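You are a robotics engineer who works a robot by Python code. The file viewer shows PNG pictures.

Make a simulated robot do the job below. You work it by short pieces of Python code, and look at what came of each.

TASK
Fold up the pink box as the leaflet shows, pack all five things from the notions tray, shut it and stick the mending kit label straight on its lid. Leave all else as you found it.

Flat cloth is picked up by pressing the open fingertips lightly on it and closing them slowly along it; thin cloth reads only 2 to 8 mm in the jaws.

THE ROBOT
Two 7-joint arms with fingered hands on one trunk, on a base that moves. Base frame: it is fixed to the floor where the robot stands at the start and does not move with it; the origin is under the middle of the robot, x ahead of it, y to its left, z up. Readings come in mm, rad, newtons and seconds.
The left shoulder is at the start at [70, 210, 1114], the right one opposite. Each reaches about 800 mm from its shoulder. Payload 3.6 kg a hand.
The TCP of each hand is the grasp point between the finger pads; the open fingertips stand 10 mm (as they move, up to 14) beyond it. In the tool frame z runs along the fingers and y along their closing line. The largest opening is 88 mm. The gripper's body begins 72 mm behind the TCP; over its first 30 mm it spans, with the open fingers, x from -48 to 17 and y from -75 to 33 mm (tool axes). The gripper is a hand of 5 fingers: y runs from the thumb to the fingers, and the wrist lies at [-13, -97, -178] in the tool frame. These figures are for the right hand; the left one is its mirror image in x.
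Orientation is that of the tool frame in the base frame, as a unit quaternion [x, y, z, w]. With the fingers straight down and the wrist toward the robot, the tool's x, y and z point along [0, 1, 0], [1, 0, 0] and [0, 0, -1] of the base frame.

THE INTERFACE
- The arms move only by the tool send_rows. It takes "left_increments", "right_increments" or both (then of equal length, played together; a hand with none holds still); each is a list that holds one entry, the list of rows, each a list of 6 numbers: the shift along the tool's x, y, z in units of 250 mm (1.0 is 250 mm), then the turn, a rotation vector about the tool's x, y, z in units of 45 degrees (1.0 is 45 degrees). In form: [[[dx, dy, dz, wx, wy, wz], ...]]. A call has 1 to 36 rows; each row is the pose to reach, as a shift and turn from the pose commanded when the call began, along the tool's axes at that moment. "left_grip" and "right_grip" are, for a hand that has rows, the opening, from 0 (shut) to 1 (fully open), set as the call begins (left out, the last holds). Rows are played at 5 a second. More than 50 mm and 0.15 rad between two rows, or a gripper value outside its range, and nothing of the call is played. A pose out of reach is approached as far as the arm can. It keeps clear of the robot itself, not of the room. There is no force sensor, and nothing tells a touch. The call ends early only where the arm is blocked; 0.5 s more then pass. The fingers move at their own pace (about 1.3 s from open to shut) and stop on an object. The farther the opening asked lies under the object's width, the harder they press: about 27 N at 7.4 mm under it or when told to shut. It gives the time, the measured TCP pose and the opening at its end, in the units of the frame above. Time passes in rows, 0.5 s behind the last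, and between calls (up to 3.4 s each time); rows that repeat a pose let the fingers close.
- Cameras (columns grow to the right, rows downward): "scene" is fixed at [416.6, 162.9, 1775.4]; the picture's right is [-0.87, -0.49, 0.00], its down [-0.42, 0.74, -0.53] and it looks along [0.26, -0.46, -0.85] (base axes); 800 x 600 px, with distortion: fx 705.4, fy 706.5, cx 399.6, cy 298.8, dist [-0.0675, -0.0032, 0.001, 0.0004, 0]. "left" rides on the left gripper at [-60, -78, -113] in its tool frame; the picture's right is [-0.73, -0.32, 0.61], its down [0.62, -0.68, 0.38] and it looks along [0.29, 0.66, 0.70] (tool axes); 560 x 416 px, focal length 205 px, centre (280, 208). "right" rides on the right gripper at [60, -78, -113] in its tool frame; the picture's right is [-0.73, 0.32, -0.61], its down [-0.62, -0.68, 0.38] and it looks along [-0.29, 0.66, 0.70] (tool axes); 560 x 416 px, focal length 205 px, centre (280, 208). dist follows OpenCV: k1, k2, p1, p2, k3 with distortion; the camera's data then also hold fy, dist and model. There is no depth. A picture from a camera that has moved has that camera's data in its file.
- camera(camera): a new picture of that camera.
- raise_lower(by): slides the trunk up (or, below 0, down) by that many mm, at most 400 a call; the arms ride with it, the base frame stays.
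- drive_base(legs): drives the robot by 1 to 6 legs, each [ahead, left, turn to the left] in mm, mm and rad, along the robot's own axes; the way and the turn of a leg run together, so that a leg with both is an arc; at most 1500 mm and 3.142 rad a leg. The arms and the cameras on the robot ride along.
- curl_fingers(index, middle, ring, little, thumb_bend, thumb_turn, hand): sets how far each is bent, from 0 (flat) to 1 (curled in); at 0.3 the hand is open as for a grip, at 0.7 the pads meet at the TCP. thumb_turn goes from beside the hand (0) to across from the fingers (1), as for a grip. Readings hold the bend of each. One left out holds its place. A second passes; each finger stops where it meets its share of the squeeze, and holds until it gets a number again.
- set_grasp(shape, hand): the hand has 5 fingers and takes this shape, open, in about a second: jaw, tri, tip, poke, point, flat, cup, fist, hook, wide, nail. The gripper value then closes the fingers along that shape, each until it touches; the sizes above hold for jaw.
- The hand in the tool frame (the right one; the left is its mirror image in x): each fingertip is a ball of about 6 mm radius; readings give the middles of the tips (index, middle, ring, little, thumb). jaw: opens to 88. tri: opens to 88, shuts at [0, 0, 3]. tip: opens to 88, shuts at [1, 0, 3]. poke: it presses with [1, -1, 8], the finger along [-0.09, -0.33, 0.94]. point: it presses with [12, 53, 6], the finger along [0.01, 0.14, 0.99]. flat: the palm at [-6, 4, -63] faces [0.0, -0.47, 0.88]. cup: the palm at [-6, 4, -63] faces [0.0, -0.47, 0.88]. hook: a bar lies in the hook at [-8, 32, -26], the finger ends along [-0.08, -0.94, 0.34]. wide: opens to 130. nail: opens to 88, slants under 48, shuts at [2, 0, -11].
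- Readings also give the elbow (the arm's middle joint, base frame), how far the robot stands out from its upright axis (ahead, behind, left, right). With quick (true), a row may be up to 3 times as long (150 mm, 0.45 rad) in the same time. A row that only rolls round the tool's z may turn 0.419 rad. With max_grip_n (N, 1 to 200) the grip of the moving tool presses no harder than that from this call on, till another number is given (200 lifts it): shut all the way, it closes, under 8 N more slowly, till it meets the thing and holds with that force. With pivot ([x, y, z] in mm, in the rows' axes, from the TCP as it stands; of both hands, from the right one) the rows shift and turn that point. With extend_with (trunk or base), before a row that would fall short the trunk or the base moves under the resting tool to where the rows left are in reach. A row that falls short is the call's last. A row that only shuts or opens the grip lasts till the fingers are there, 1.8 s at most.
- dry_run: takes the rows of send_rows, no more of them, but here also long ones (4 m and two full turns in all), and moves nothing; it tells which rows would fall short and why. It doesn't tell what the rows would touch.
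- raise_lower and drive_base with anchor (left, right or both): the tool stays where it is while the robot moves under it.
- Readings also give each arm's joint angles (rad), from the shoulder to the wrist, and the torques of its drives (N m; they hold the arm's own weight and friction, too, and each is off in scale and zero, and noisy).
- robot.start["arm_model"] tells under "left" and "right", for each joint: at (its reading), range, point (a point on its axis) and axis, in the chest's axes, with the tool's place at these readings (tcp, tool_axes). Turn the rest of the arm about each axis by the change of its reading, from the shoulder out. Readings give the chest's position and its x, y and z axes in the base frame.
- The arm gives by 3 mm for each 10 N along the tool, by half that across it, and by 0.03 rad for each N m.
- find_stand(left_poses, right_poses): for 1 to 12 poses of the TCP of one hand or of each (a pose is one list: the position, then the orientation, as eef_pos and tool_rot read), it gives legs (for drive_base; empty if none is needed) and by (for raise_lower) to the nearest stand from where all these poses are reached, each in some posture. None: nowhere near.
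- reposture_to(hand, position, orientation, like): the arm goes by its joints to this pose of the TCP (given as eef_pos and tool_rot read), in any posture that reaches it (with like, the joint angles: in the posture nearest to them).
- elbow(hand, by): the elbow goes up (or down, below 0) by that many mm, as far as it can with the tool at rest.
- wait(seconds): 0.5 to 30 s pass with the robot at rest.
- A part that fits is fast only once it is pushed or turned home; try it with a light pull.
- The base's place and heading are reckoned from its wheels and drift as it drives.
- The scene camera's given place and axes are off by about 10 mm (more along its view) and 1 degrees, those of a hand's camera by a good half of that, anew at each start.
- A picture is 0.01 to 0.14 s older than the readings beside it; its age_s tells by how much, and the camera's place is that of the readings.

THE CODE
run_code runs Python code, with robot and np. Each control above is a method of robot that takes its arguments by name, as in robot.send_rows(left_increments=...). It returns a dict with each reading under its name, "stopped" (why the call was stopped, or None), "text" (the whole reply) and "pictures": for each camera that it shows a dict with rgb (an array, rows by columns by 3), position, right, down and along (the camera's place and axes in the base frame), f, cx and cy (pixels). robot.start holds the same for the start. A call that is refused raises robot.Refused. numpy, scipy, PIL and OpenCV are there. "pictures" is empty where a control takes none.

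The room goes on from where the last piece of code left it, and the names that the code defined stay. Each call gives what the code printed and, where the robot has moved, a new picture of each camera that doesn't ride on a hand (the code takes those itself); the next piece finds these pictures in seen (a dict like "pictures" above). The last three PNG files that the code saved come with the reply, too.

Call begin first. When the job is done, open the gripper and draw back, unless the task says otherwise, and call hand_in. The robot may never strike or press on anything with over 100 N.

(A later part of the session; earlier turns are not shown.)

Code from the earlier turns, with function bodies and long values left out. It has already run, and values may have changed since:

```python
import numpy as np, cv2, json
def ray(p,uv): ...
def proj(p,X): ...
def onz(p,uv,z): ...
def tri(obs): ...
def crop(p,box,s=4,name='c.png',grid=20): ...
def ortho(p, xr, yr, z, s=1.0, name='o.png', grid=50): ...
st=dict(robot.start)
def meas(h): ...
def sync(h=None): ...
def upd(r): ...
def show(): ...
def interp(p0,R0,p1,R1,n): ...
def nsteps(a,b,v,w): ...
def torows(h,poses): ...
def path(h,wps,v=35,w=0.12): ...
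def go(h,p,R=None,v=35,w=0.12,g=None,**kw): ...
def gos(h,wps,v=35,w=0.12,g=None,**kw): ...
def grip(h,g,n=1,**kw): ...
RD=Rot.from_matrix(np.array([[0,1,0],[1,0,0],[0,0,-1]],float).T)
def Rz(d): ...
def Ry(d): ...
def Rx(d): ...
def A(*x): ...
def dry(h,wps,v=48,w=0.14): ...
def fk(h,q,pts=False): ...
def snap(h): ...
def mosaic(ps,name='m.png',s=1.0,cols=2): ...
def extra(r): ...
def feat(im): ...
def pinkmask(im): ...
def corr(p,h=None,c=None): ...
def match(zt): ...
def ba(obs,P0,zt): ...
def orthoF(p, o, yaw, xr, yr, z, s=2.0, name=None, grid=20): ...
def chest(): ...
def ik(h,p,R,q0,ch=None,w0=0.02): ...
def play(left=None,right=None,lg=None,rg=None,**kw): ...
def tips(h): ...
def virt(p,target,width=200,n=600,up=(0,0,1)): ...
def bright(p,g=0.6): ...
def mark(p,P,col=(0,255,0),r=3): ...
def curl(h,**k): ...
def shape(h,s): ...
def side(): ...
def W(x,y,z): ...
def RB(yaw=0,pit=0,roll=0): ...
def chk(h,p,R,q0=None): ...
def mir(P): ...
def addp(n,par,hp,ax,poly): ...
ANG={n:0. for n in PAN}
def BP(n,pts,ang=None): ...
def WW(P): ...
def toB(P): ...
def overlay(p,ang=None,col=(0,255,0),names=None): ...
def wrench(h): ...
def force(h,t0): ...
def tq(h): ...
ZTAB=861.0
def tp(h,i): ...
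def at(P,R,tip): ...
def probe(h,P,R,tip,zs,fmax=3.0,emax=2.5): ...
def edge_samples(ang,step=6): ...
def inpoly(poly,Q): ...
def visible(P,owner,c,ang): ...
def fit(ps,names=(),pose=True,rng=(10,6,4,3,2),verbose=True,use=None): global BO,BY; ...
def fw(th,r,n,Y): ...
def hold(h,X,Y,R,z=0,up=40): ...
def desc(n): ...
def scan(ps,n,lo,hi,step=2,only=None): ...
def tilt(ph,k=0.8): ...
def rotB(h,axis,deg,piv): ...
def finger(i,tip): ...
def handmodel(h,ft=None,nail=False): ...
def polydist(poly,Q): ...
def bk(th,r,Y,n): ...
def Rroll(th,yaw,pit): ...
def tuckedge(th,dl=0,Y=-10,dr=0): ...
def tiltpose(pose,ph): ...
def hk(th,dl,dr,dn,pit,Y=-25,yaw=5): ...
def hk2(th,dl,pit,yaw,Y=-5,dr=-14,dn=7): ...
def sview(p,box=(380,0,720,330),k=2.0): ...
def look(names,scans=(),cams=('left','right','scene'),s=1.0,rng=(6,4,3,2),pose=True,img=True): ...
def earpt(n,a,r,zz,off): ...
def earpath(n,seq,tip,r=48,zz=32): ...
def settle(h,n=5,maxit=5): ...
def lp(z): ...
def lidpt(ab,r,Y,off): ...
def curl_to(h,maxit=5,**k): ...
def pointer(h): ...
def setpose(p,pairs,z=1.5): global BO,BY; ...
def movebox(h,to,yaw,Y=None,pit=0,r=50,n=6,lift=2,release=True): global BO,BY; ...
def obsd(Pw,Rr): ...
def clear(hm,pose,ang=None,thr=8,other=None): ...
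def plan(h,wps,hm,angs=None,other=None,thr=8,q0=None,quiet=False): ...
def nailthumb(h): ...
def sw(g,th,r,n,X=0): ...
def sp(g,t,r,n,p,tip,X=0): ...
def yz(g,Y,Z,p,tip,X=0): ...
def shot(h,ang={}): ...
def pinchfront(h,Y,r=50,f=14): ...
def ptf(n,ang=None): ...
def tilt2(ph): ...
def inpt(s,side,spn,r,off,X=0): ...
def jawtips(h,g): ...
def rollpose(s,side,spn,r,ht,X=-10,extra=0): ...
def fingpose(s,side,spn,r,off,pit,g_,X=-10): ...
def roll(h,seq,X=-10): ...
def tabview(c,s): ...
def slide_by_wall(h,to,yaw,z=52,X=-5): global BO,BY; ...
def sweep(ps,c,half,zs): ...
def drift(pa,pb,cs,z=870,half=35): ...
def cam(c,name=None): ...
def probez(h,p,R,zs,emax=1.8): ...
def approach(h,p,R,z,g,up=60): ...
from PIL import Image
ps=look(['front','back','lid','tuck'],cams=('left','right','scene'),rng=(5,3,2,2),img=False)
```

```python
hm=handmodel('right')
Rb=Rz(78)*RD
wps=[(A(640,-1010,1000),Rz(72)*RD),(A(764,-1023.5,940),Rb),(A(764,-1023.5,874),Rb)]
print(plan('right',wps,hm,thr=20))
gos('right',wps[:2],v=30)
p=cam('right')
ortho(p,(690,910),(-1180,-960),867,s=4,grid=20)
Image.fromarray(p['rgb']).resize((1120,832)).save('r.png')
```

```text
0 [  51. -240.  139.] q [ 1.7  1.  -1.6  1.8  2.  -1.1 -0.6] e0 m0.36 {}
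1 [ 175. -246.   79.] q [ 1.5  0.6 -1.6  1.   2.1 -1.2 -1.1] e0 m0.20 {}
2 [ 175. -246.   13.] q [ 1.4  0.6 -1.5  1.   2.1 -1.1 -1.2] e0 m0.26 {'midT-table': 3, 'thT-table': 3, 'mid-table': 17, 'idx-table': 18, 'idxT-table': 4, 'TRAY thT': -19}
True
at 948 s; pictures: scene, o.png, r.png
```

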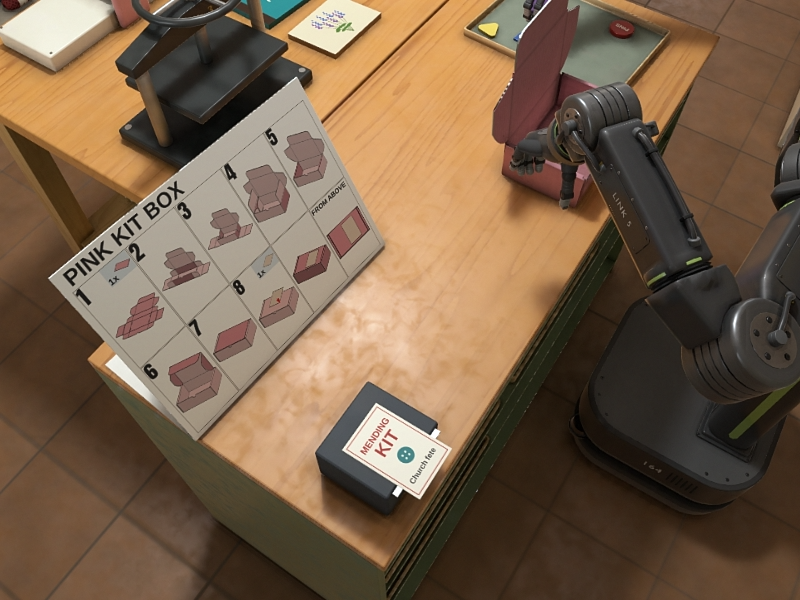

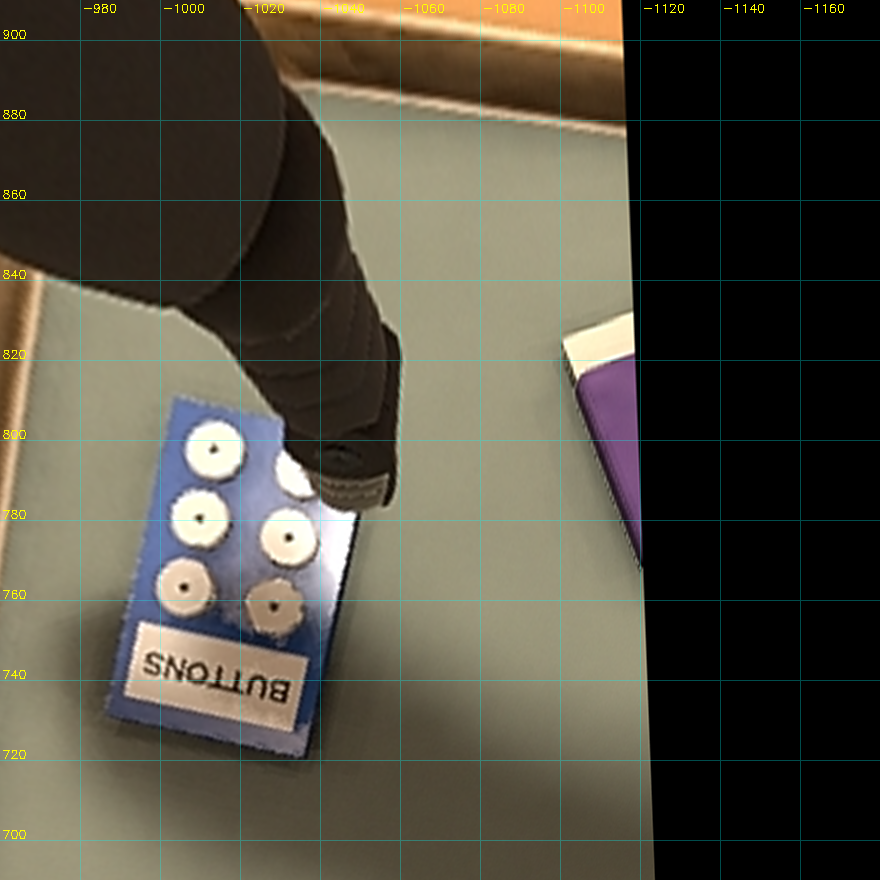

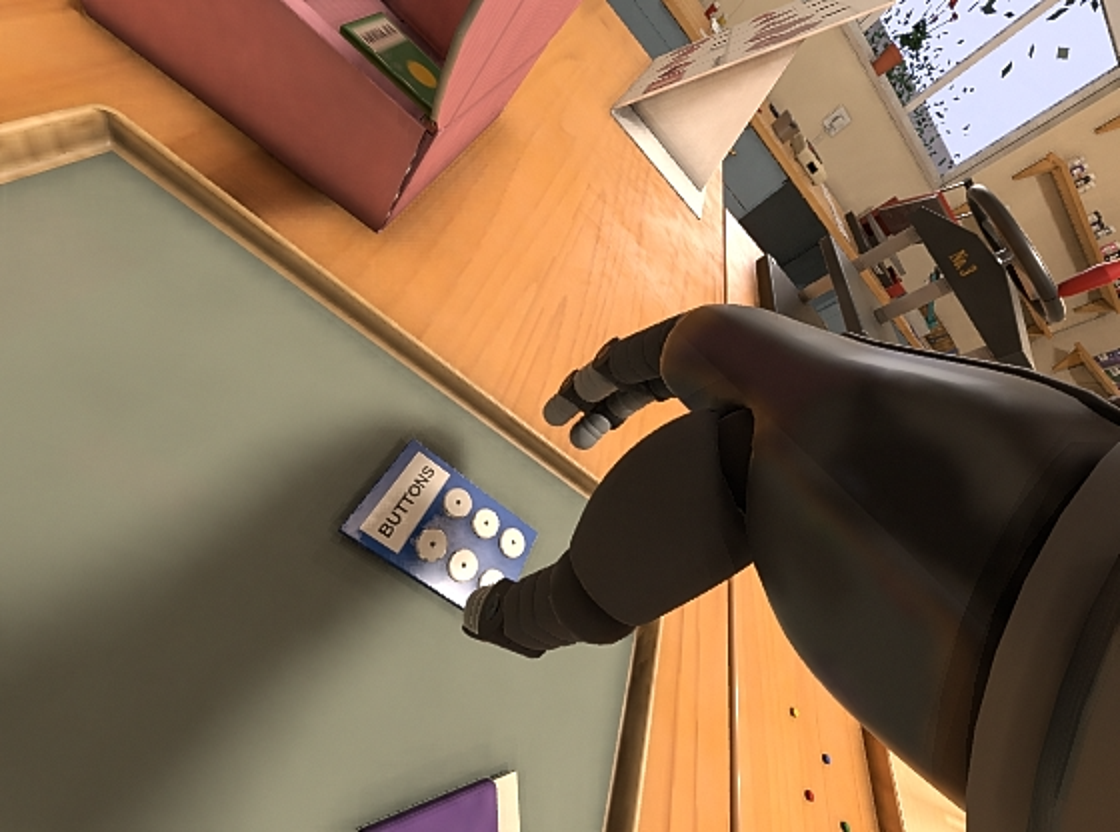

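```python
Rb=Rz(78.2)*RD
c=A(768,-1020.5,0)
go('right',A(c[0],c[1],884),Rb,v=15)
probez('right',c,Rb,[878,875,873.5,872.5,871.5],emax=1.2)
show();print(tips('right'))
Image.fromarray(cam('right')['rgb']).resize((1120,832)).save('r.png')
```

```text
878 err [ 0.9  0.5 -0.6] F [-0.92 -0.42  0.81] tipz [875.14 874.4  875.53]
875 err [0.1 0.5 0.4] F [-1.39 -0.49  0.61] tipz [873.06 872.33 873.61]
873.5 err [-0.3  0.5  0.2] F [-1.39 -0.28  0.96] tipz [871.36 870.63 871.91]
872.5 err [-0.2  0.4  1. ] F [-1.5  -0.36  2.57] tipz [871.24 870.5  871.63]
871.5 err [-0.2  0.5  1.7] F [-0.23  0.69  3.01] tipz [871.09 870.34 871.18]
left [ 568.4 -518.9 1038.6] err [-1.6  1.1 -1.4] rot [ 0.05 -0.17  0.14] w 64.9 q [ 2.34  1.61 -2.    2.18  1.76 -1.36 -0.01]
right [  767.4 -1019.9   873.9] err [-0.6  0.6  2.4] rot [-0.02 -0.23 -0.13] w 62.0 q [ 1.48  0.55 -1.7   0.98  2.21 -1.08 -1.22]
[[  767.78  -982.37   871.09]
 [  781.83  -985.54   870.34]
 [  786.95 -1030.49   920.68]
 [  796.3  -1033.08   925.02]
 [  758.6  -1057.7    871.18]]
at 952 s; pictures: scene, r.png
```

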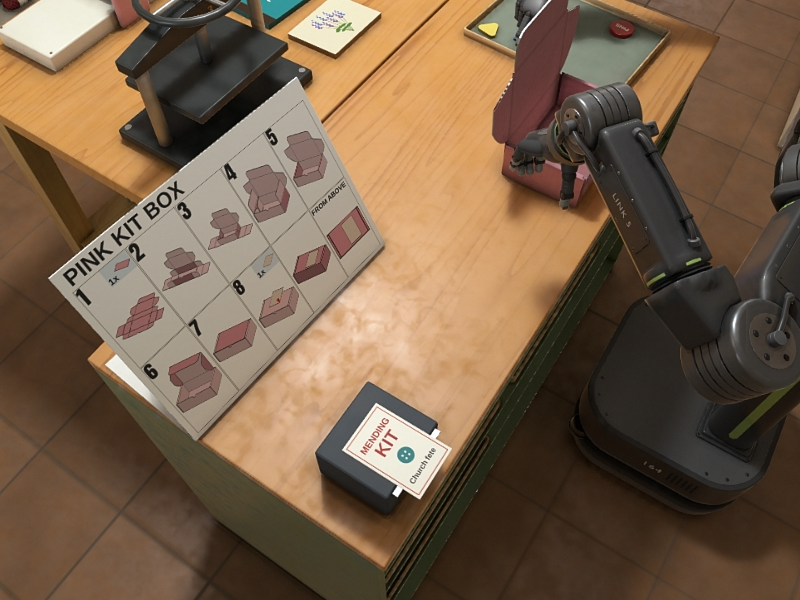

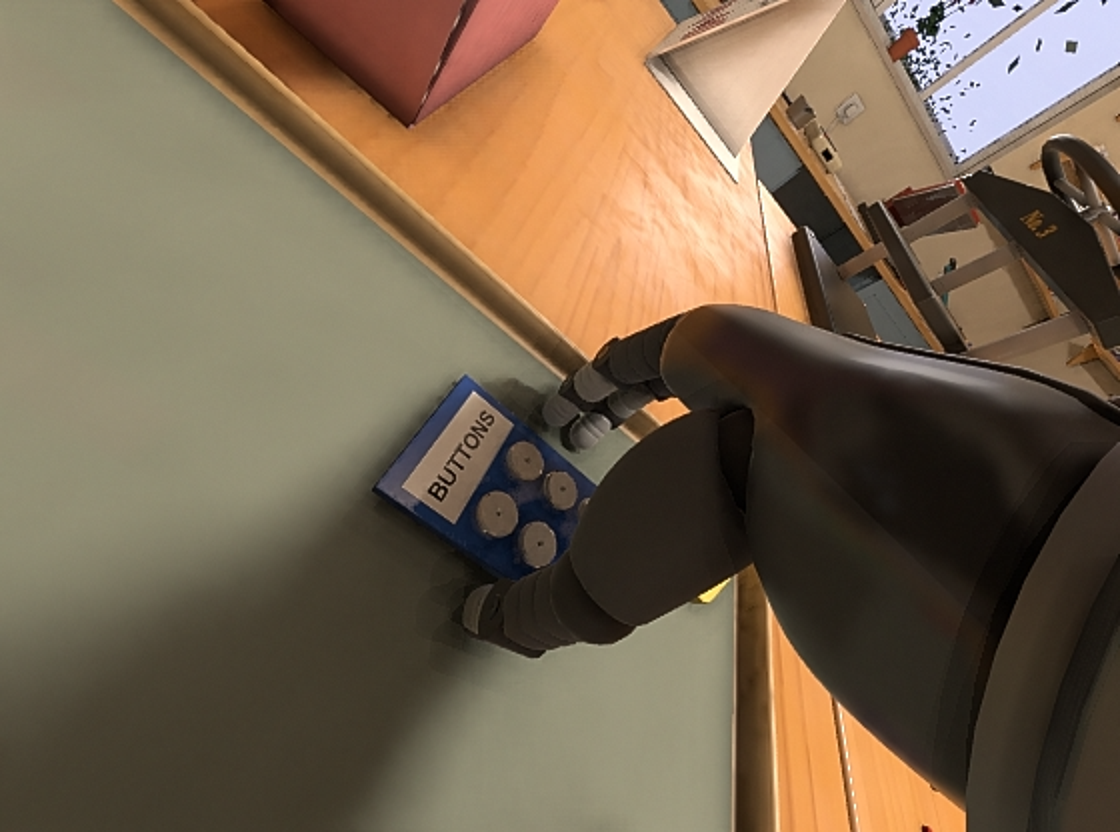

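```python
go('right',A(c[0],c[1],873),Rb)
grip('right',0,6,max_grip_n=6)
print(st['right_fingertips'],st.get('right_gripper_width'))
show()
grip('right',0,3)
show()
go('right',A(c[0],c[1],890),Rb,v=5)
show();print(st['right_fingertips'])
Image.fromarray(cam('right')['rgb']).resize((1120,832)).save('r.png')
```

```text
[[7.2, 27.8, 3.3], [-7.1, 27.9, 3.1], [-21.0, -6.8, -53.0], [-30.3, -7.2, -57.0], [0.0, -31.0, 1.2]] None
left [ 568.5 -518.9 1038.6] err [-1.5  1.1 -1.4] rot [ 0.06 -0.17  0.19] w 64.9 q [ 2.34  1.61 -2.    2.18  1.76 -1.36 -0.01]
right [  767.9 -1020.7   873.3] err [-0.1 -0.2  0.3] rot [-0.14 -0.22 -0.13] w 45.4 q [ 1.48  0.55 -1.7   0.98  2.21 -1.08 -1.22]
left [ 568.5 -518.9 1038.6] err [-1.5  1.1 -1.4] rot [ 0.06 -0.17  0.19] w 64.9 q [ 2.34  1.61 -2.    2.19  1.76 -1.36 -0.01]
right [  767.9 -1020.8   873.3] err [-0.1 -0.3  0.3] rot [-0.14 -0.22 -0.13] w 45.4 q [ 1.48  0.55 -1.7   0.98  2.21 -1.08 -1.22]
left [ 568.6 -519.  1038.6] err [-1.4  1.  -1.4] rot [ 0.06 -0.17  0.19] w 64.9 q [ 2.34  1.61 -2.    2.19  1.76 -1.36 -0.01]
right [  769.3 -1018.1   890.1] err [1.3 2.4 0.1] rot [-0.26 -0.32 -0.26] w 45.0 q [ 1.5   0.56 -1.69  0.99  2.2  -1.1  -1.19]
[[7.2, 27.8, 3.3], [-7.1, 27.9, 3.1], [-21.2, -5.0, -54.0], [-32.0, -4.8, -59.9], [0.0, -31.0, 1.2]]
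at 957 s; pictures: scene, r.png
```

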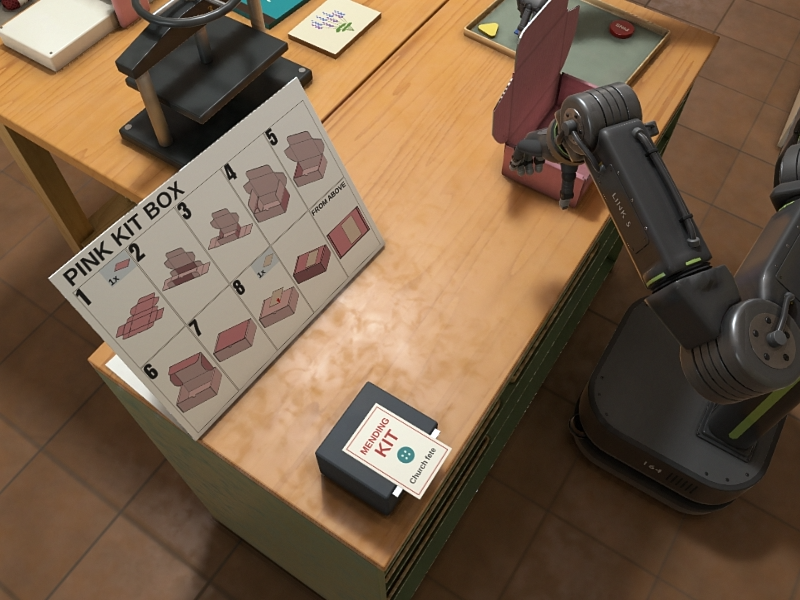

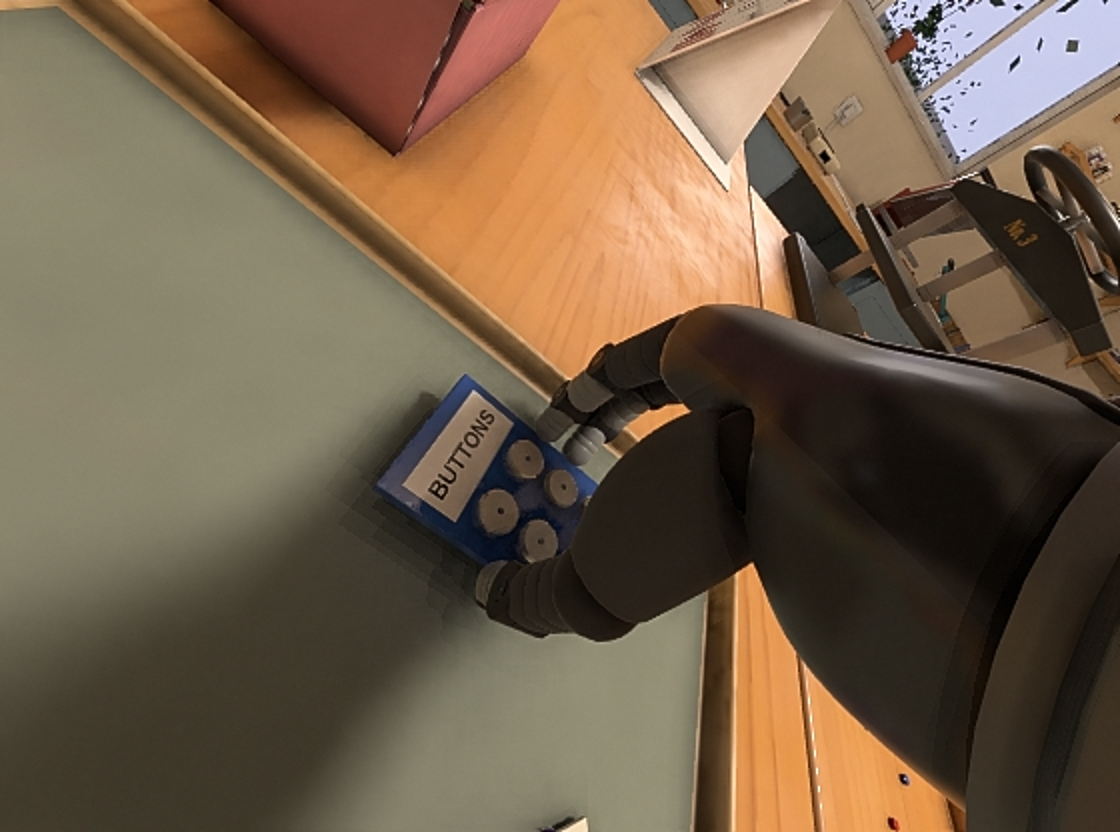

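```python
hm=handmodel('right')
wps=[(A(700,-1030,895),Rz(78)*RD),(W(0,-220,36),RB(84)),(W(0,-220,100),RB(86)),(W(5,-28,100),RB(90)),(W(5,-28,50),RB(90)),(W(5,-28,13),RB(90))]
print(plan('right',wps,hm,thr=15))
gos('right',wps[:4],v=14,w=0.05)
show()
mosaic([overlay(cam('left')),overlay(cam('right'))],s=1.5)
```

```text
0 [ 112. -257.   34.] q [ 1.4  0.8 -1.6  1.4  2.  -1.1 -1. ] e0 m0.35 {'TRAY idxT': -1}
1 [   0. -220.   36.] q [ 1.4  1.  -1.6  2.   1.8 -0.9 -0.7] e0 m0.48 {'TRAY idxT': 1}
2 [   0. -220.  100.] q [ 1.5  1.  -1.5  2.   1.9 -1.1 -0.6] e0 m0.35 {}
3 [  5. -28. 100.] q [ 1.6  0.4 -1.6  1.8  1.8 -1.  -0.3] e0 m0.46 {}
4 [  5. -28.  50.] q [ 1.5  0.4 -1.6  1.8  1.7 -0.9 -0.3] e0 m0.52 {}
5 [  5. -28.  13.] q [ 1.4  0.4 -1.6  1.7  1.6 -0.9 -0.4] e0 m0.55 {'midT-base': 1, 'thT-base': 2, 'mid-base': 14, 'idx-base': 14, 'idxT-base': 1, 'thT-table': 5, 'idxT-table': 4, 'midT-table': 4}
True
left [ 568.8 -518.6 1038.2] err [-1.2  1.4 -1.8] rot [ 0.06 -0.17  0.19] w 64.9 q [ 2.35  1.61 -2.01  2.18  1.76 -1.36 -0.01]
right [ 608.2 -795.3  959.7] err [ 0.87  0.15 -1.3 ] rot [-0.34  0.01  0.01] w 45.0 q [ 1.76  0.42 -1.79  1.77  1.93 -0.78 -0.37]
at 964 s; pictures: scene, m.png
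```

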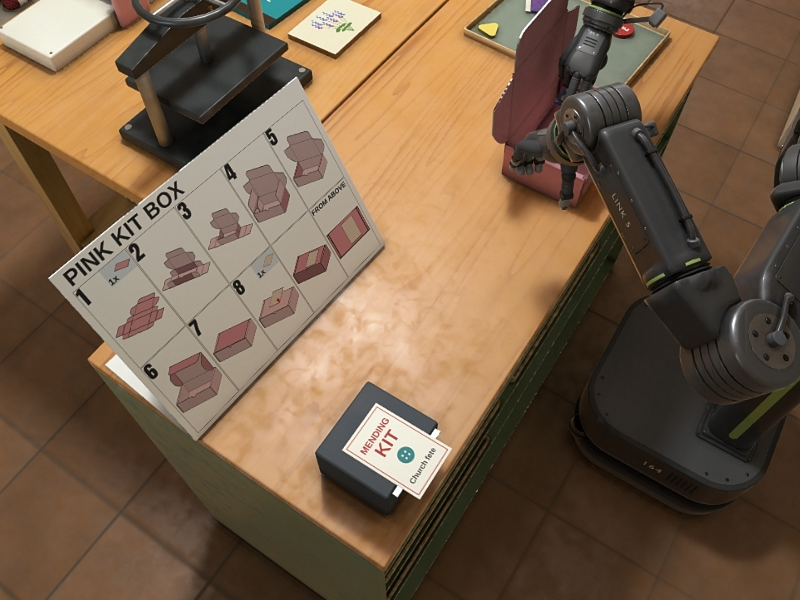

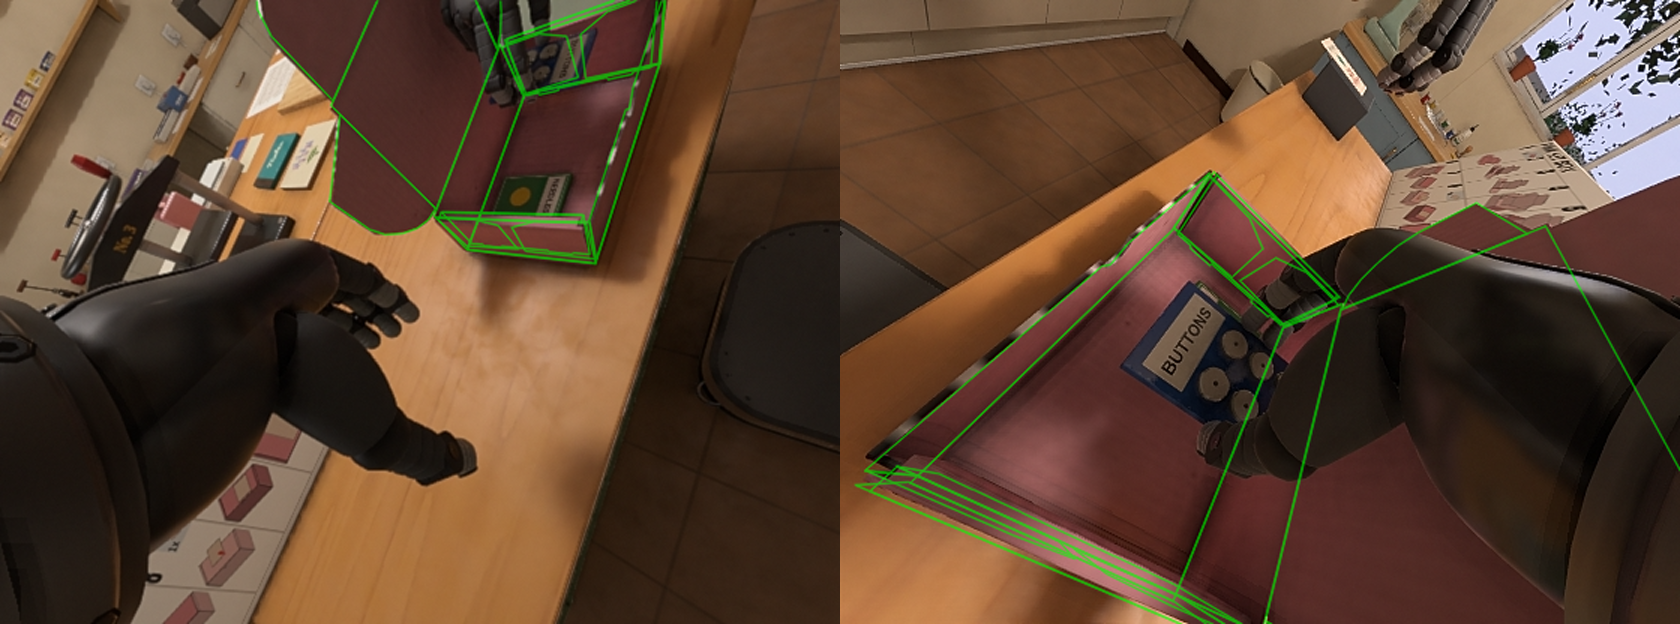

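```python
go('right',W(9,-28,20),RB(90),v=14)
probez('right',W(9,-28,0),RB(90),[ZTAB+z for z in (15,13)],emax=1.5)
grip('right',56/88,4)
go('right',W(9,-28,105),RB(90),v=15)
mosaic([cam('left'),cam('right')],s=1.5)
# plan thread
hm=handmodel('right')
for yaw,roll in [(110,0),(110,-20),(110,20),(110,30),(110,-30),(-70,0),(20,0)]:
    R=Rz(yaw)*Rx(roll)*RD
    print(yaw,roll,R.apply([0,0,1]).round(2)); chk('right',A(798,-1134,874),R)
```

```text
876.0 err [-0.6  0.7 -2.1] F [0.2  0.04 0.03] tipz [870.99 871.19 873.32]
874.0 err [ 0.3  0.3 -1.2] F [-0.1  -0.17  0.31] tipz [869.89 870.09 872.22]
110 0 [ 0.  0. -1.]
right [  798. -1134.   874.] q [ 1.49  0.43 -1.77  0.42  2.37 -1.33 -2.02] err 74.9 margin 0.08 elbow [  496.6  -1156.86  1102.75]
110 -20 [ 0.32  0.12 -0.94]
right [  798. -1134.   874.] q [ 1.42  0.32 -1.55  0.09  2.3  -1.41 -2.38] err 48.2 margin 0.00 elbow [  506.41 -1125.23  1087.57]
110 20 [-0.32 -0.12 -0.94]
right [  798. -1134.   874.] q [ 1.5   0.35 -1.79  0.33  2.31 -1.35 -1.82] err 125.5 margin 0.06 elbow [  504.71 -1136.    1102.53]
110 30 [-0.47 -0.17 -0.87]
right [  798. -1134.   874.] q [ 1.5   0.34 -1.81  0.33  2.33 -1.35 -1.71] err 153.1 margin 0.07 elbow [  505.74 -1132.96  1102.43]
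110 -30 [ 0.47  0.17 -0.87]
right [  798. -1134.   874.] q [ 1.35  0.56 -1.38  0.53  2.23 -1.39 -2.34] err 0.0 margin 0.02 elbow [  474.13 -1192.26  1075.47]
-70 0 [ 0.  0. -1.]
right [  798. -1134.   874.] q [ 1.7   0.4  -2.16  1.07  1.3  -1.34  1.92] err 0.0 margin 0.08 elbow [  499.25 -1151.62  1153.97]
20 0 [ 0.  0. -1.]
right [  798. -1134.   874.] q [ 1.44  0.8  -1.62  1.23  1.53 -0.76  0.01] err 0.0 margin 0.65 elbow [  431.73 -1251.78  1099.45]
at 971 s; pictures: scene, m.png
```

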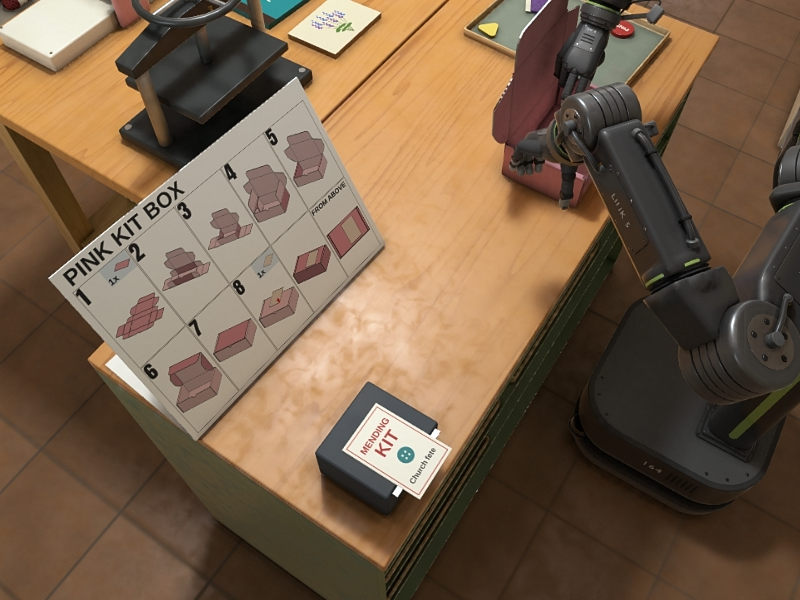

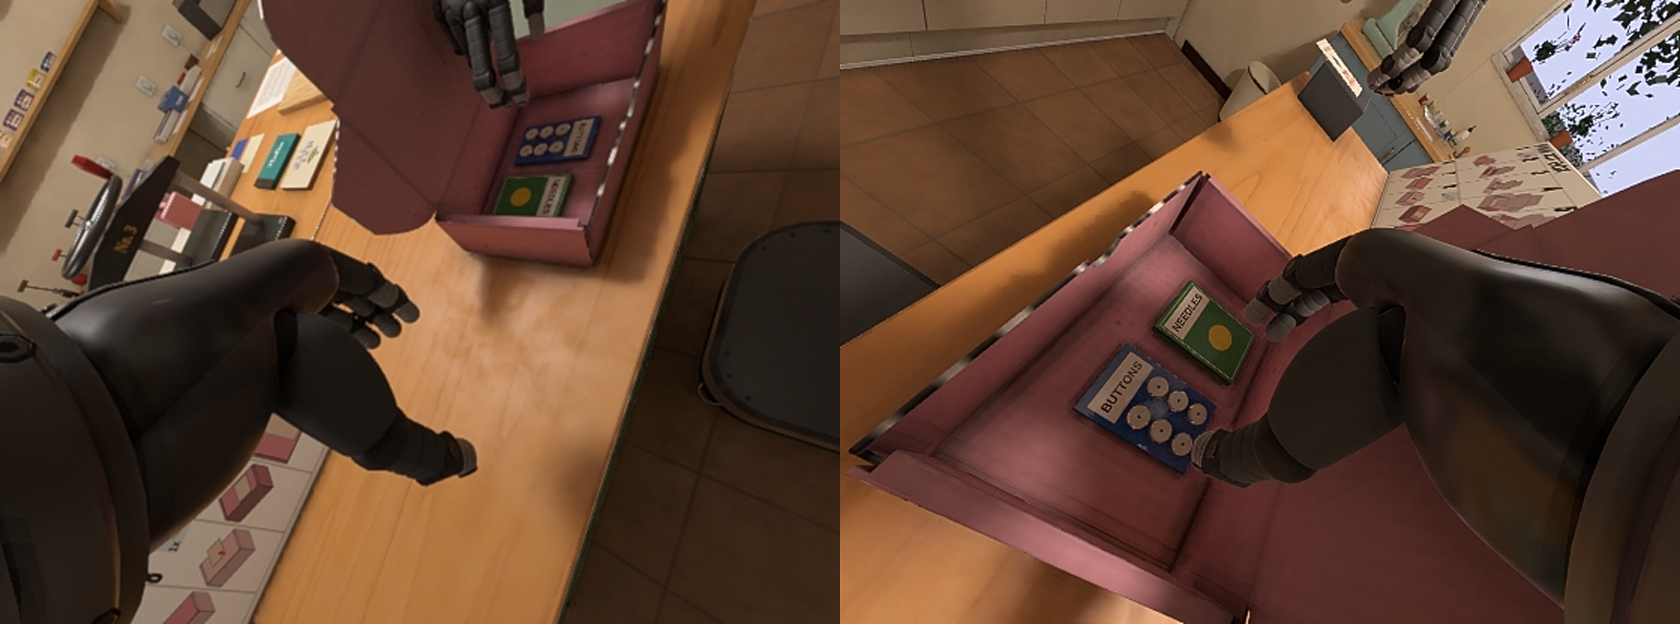

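```python
Rt=Rz(20)*RD
wps=[(W(0,-220,120),RB(70)),(A(720,-1110,960),Rz(35)*RD),(A(798,-1134,935),Rt)]
print(plan('right',wps,hm,thr=20))
gos('right',wps,v=30,g=82/88)
p=cam('right')
ortho(p,(730,890),(-1210,-1060),868.5,s=5,grid=20)
Image.fromarray(p['rgb']).resize((1120,832)).save('r.png')
```

```text
0 [   0. -220.  120.] q [ 1.7  1.1 -1.6  2.1  1.8 -1.  -0.3] e0 m0.43 {}
1 [ 136. -335.   99.] q [ 1.6  1.  -1.6  1.6  1.7 -0.9 -0.1] e0 m0.48 {}
2 [ 216. -354.   74.] q [ 1.5  0.8 -1.6  1.3  1.5 -0.9  0. ] e0 m0.52 {}
True
at 975 s; pictures: scene, o.png, r.png
```

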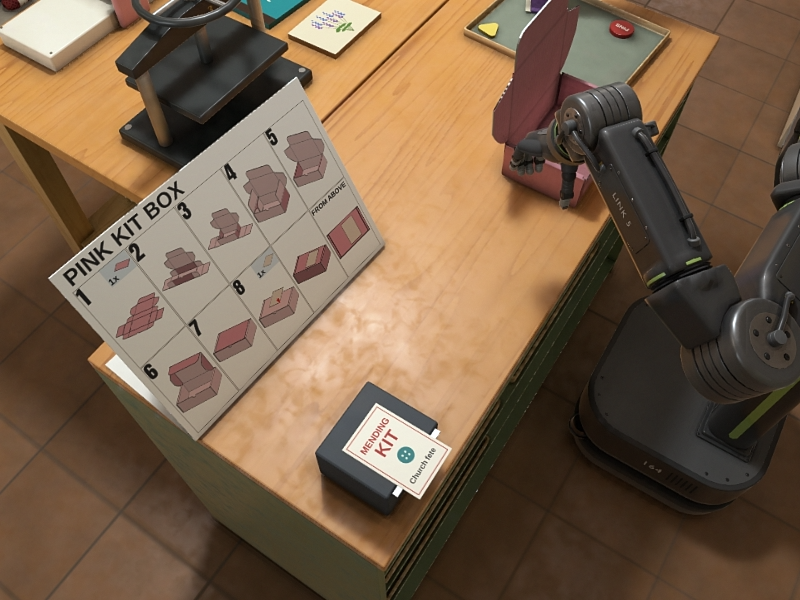

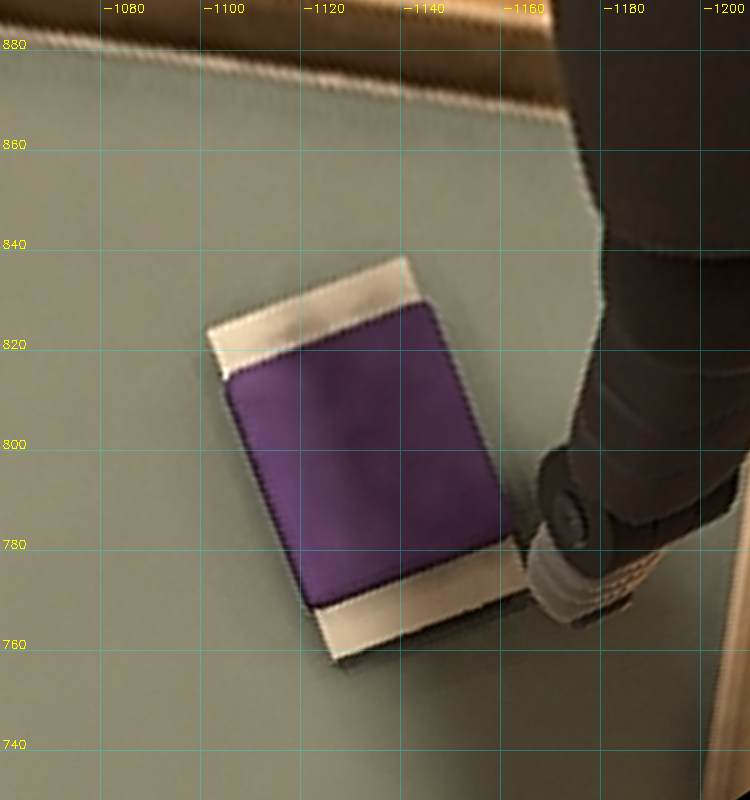

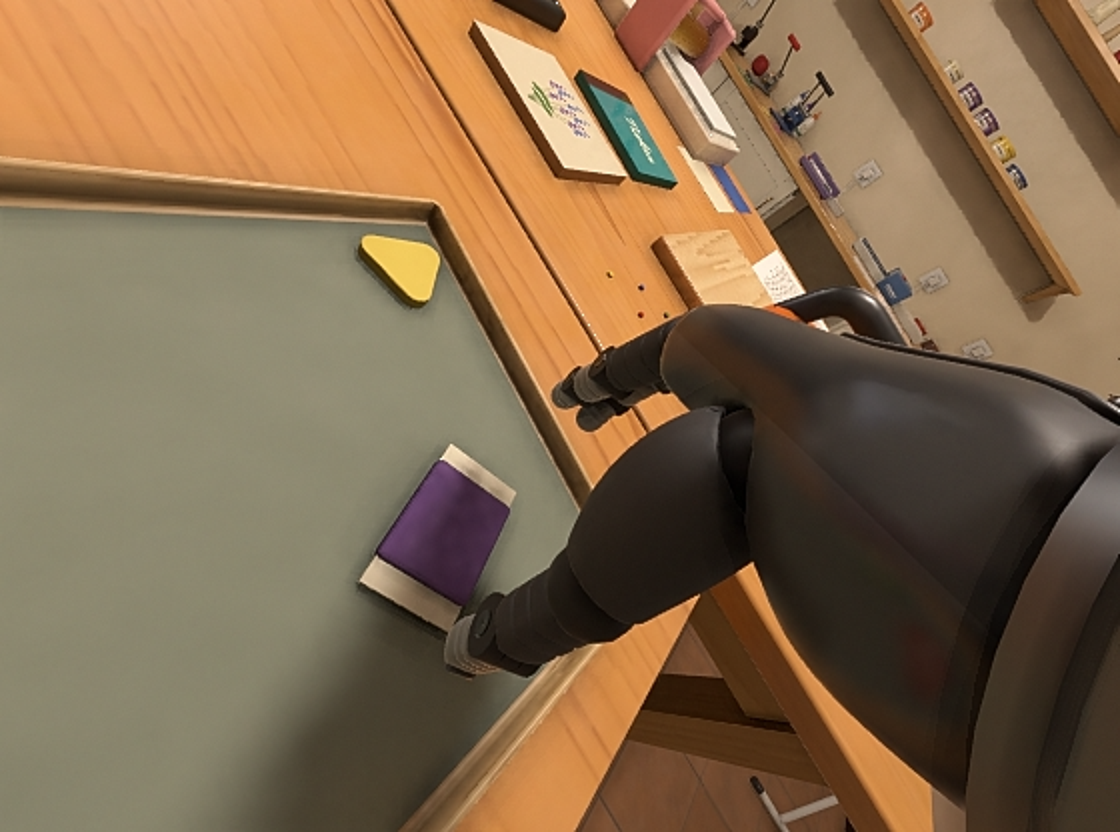

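```python
Rt=Rz(20.7)*Ry(-0.7)*RD
c=A(798,-1133.8,0)
print(st['right_fingertips'])
go('right',A(c[0],c[1],882),Rt,v=15)
probez('right',c,Rt,[876,874,872.5,871.5],emax=1.2)
show();print(tips('right'))
go('right',A(c[0],c[1],872.6),Rt)
grip('right',0,7,max_grip_n=7)
show();print(tips('right'))
go('right',A(c[0],c[1],890),Rt,v=5)
show();print(st['right_fingertips'])
Image.fromarray(cam('right')['rgb']).resize((1120,832)).save('r.png')
```

```text
[[7.1, 46.9, 3.3], [-7.0, 47.2, 3.1], [-21.5, -5.9, -46.9], [-31.8, -6.7, -52.0], [0.7, -47.6, 2.0]]
876 err [-0.4  1.5  1.9] F [-1.22  0.45  0.07] tipz [875.25 875.51 875.41]
left [ 568.7 -519.2 1038.6] err [-1.3  0.8 -1.4] rot [ 0.05 -0.17  0.14] w 64.9 q [ 2.36  1.6  -2.    2.18  1.77 -1.37 -0.01]
right [  797.3 -1133.3   878. ] err [-0.7  0.5  2. ] rot [-0.19 -0.08 -0.34] w 79.0 q [ 1.66  0.78 -1.99  1.25  1.75 -0.6   0.  ]
[[  838.84 -1110.32   875.25]
 [  844.02 -1123.44   875.51]
 [  798.65 -1155.55   924.9 ]
 [  801.42 -1165.49   930.03]
 [  752.46 -1149.21   875.41]]
left [ 568.6 -519.  1038.6] err [-1.4  1.  -1.4] rot [ 0.05 -0.17  0.14] w 64.9 q [ 2.36  1.6  -2.    2.18  1.77 -1.37 -0.01]
right [  797.5 -1132.7   874.1] err [-0.5  1.1  1.5] rot [-0.22  0.08 -0.34] w 66.9 q [ 1.65  0.78 -1.99  1.25  1.74 -0.59  0.  ]
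[[  832.38 -1112.51   871.36]
 [  837.28 -1125.41   871.5 ]
 [  798.28 -1154.32   926.  ]
 [  801.86 -1163.53   930.64]
 [  762.15 -1146.58   871.04]]
left [ 568.4 -519.1 1038.6] err [-1.6  0.9 -1.4] rot [ 0.05 -0.17  0.14] w 64.9 q [ 2.35  1.61 -2.    2.18  1.76 -1.36 -0.01]
right [  798.2 -1133.6   891.7] err [0.2 0.2 1.7] rot [-0.19 -0.08 -0.34] w 64.3 q [ 1.68  0.79 -1.98  1.26  1.75 -0.62  0.  ]
[[7.2, 36.7, 3.9], [-6.8, 38.9, 2.8], [-21.3, -4.3, -54.7], [-31.0, -5.5, -58.9], [-0.3, -34.1, 3.0]]
at 980 s; pictures: scene, r.png
```

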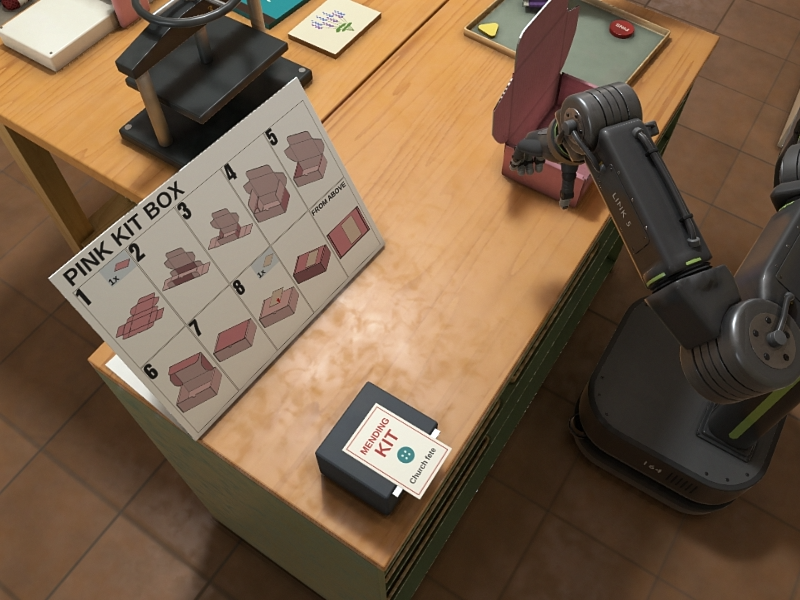

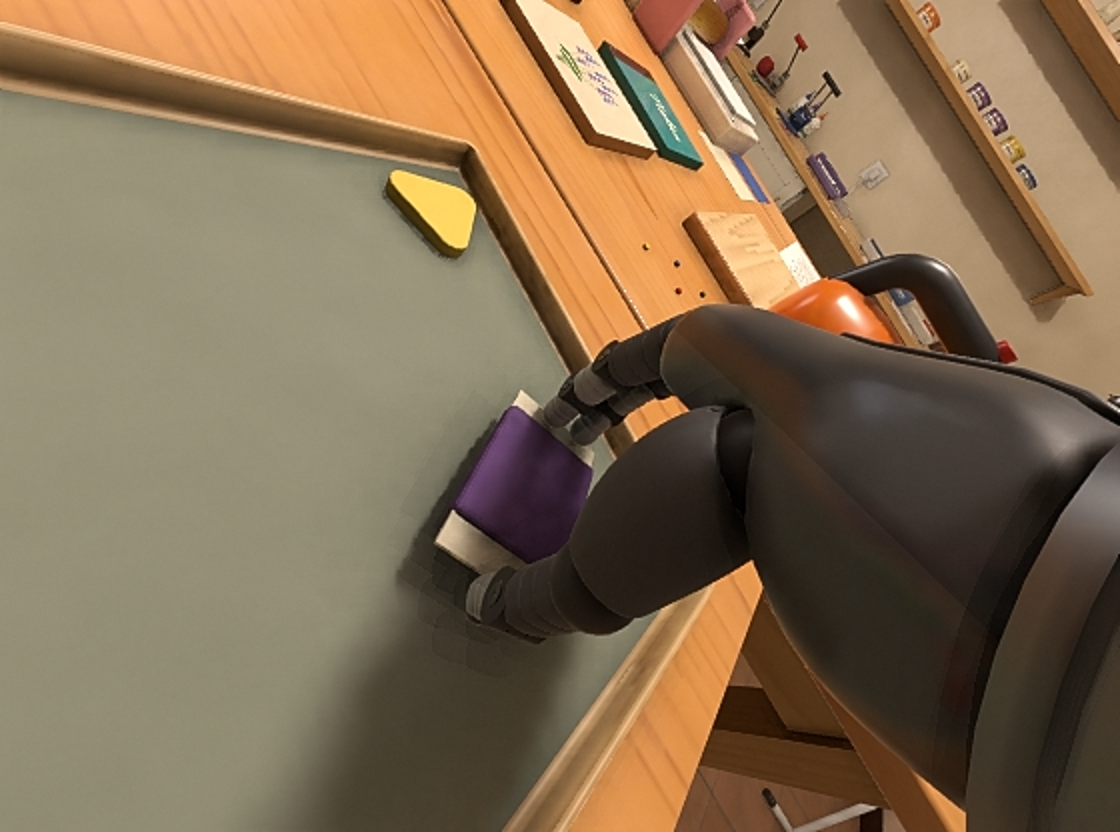

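```python
p1=cam('right')
print(onz(p1,np.array([[519/2,391/2],[435/2,543/2]]),868.5),onz(p1,np.array([[519/2,391/2],[435/2,543/2]]),886))
go('right',A(770,-1120,897),Rt,v=8)
show();print(st['right_fingertips'])
p2=cam('right')
mosaic([p1['rgb'][150:350,170:370],p2['rgb'][150:350,170:370]],s=4)
```

```text
Traceback (most recent call last):
  File "code127", line 2, in <module>
    print(onz(p1,np.array([[519/2,391/2],[435/2,543/2]]),868.5),onz(p1,np.array([[519/2,391/2],[435/2,543/2]]),886))
          ~~~^^^^^^^^^^^^^^^^^^^^^^^^^^^^^^^^^^^^^^^^^^^^^^^^^^
  File "code2", line 22, in onz
    o,d=ray(p,uv);return o+d*(z-o[2])/d[2]
        ~~~^^^^^^
  File "code2", line 11, in ray
    d=xy[0]*np.array(p['right'])+xy[1]*np.array(p['down'])+np.array(p['along'])
      ~~~~~^~~~~~~~~~~~~~~~~~~~~
ValueError: operands could not be broadcast together with shapes (2,) (3,)
at 980 s; pictures: none, as the robot has not moved
```

```python
for z in (868.5,886): print([onz(p1,uv,z) for uv in [(519/2,391/2),(435/2,543/2)]])
go('right',A(770,-1120,897),Rt,v=8)
show();print(st['right_fingertips'])
p2=cam('right')
mosaic([p1['rgb'][150:350,170:370],p2['rgb'][150:350,170:370]],s=4)
```

```text
[array([  841.23, -1100.63,   868.5 ]), array([  772.24, -1129.13,   868.5 ])]
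[array([  824.47, -1102.21,   886.  ]), array([  764.69, -1126.91,   886.  ])]
left [ 568.7 -519.2 1038.6] err [-1.3  0.8 -1.4] rot [ 0.06 -0.17  0.19] w 64.9 q [ 2.35  1.61 -2.01  2.18  1.76 -1.36 -0.01]
right [  769.3 -1119.5   898.4] err [-0.7  0.5  1.4] rot [-0.19 -0.08 -0.34] w 64.3 q [ 1.74  0.85 -2.03  1.45  1.6  -0.61  0.2 ]
[[7.2, 36.7, 3.9], [-6.8, 38.9, 2.8], [-21.3, -4.3, -54.7], [-31.0, -5.5, -58.9], [-0.3, -34.1, 3.0]]
at 982 s; pictures: scene, m.png
```

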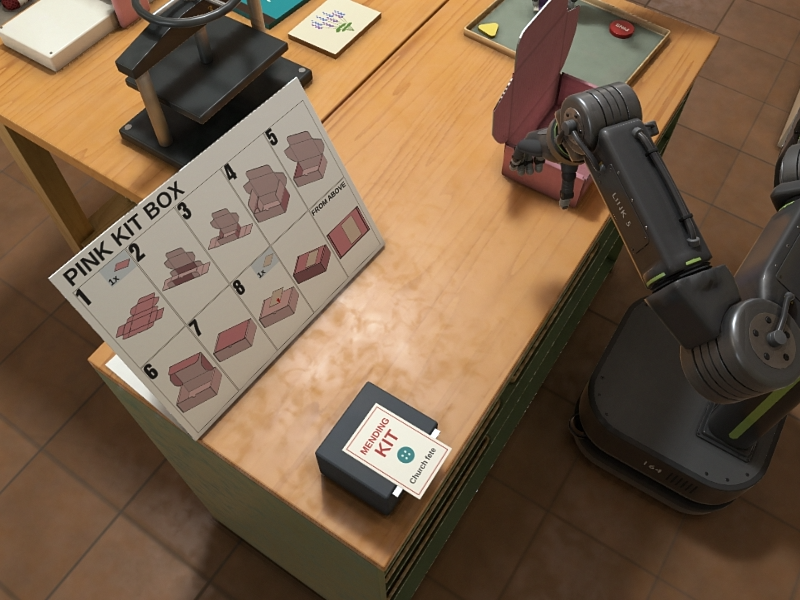

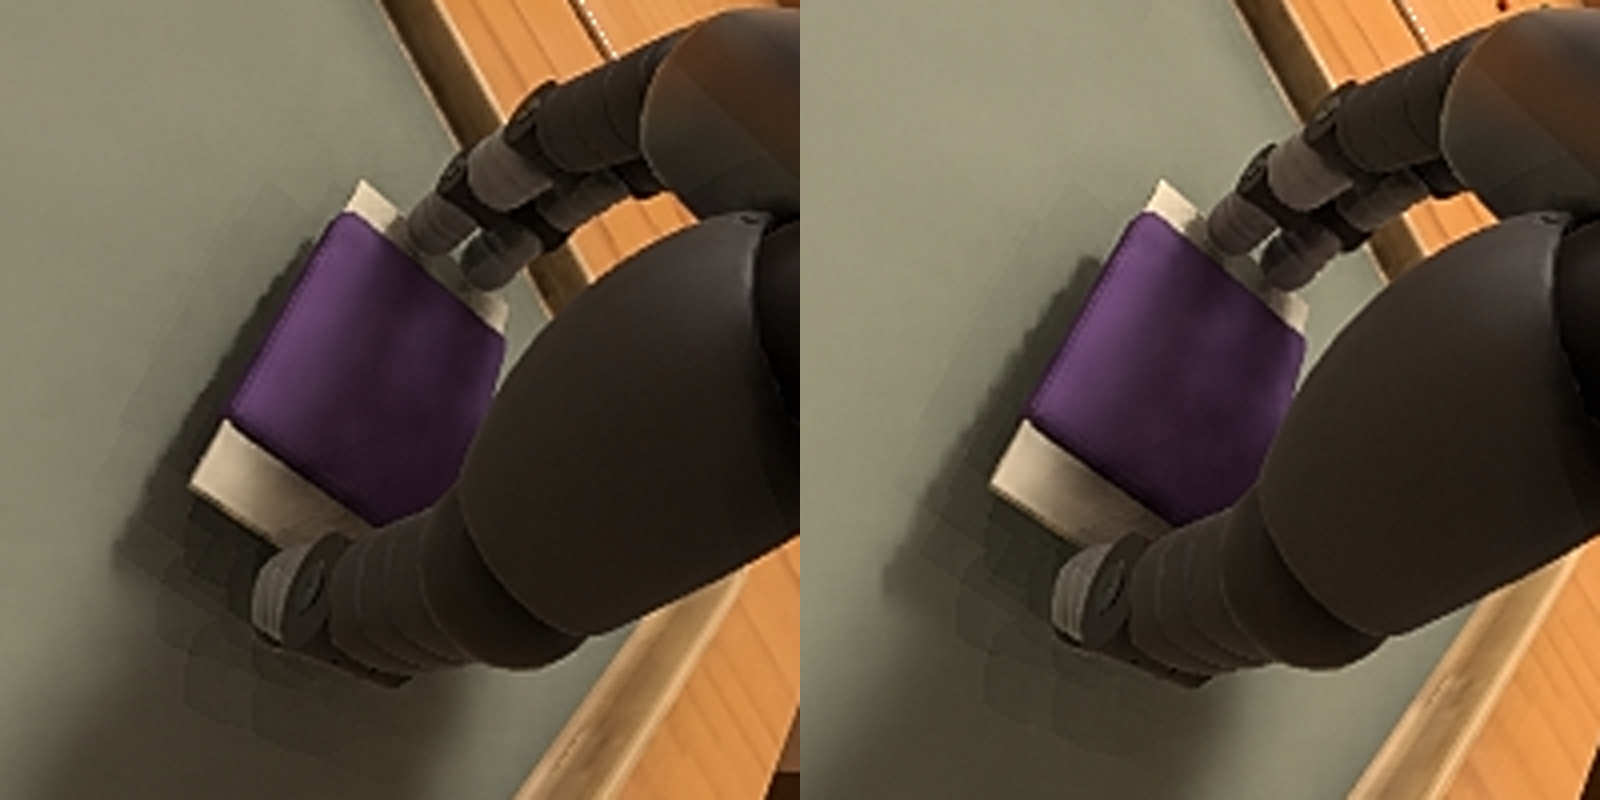

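```python
hm=handmodel('right')
wps=[(A(680,-1050,897),Rz(55)*RD),(W(0,-225,38),RB(84)),(W(0,-225,100),RB(86)),(W(12,-26,100),RB(90)),(W(14,-26,30),RB(90))]
print(plan('right',wps,hm,thr=15))
gos('right',wps[:4],v=14,w=0.05)
show()
pa=cam('right')
if st['right_fingertips'][0][1]>30:
    go('right',*wps[4],v=12)
    probez('right',wps[4][0],RB(90),[ZTAB+z for z in (24,21,19)],emax=1.5)
mosaic([cam('left'),cam('right')],s=1.5)
```

```text
0 [  93. -278.   36.] q [ 1.4  1.  -1.6  1.7  1.7 -0.9 -0.4] e0 m0.56 {'TRAY thT': 0}
1 [   0. -225.   38.] q [ 1.4  1.  -1.5  2.   1.8 -1.  -0.7] e0 m0.46 {'TRAY thT': 2}
2 [   0. -225.  100.] q [ 1.5  1.  -1.5  2.   1.9 -1.1 -0.7] e0 m0.34 {}
3 [ 12. -26. 100.] q [ 1.6  0.4 -1.6  1.7  1.8 -1.  -0.3] e0 m0.44 {}
4 [ 14. -26.  30.] q [ 1.4  0.4 -1.6  1.7  1.7 -0.9 -0.4] e0 m0.53 {'flange-lid': 14, 'palm-lid': 15, 'flange-dustR': 11}
True
left [ 568.8 -518.6 1038.4] err [-1.2  1.4 -1.6] rot [ 0.06 -0.17  0.19] w 64.9 q [ 2.36  1.61 -2.01  2.18  1.76 -1.36 -0.01]
right [ 615.7 -793.9  960.4] err [ 1.26 -0.03 -0.6 ] rot [-0.35 -0.22 -0.45] w 59.3 q [ 1.77  0.41 -1.8   1.74  1.95 -0.78 -0.39]
885.0 err [0.8 0.1 4. ] F [1.25 2.44 1.91] tipz [883.78 884.53 885.5 ]
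at 993 s; pictures: scene, m.png
```

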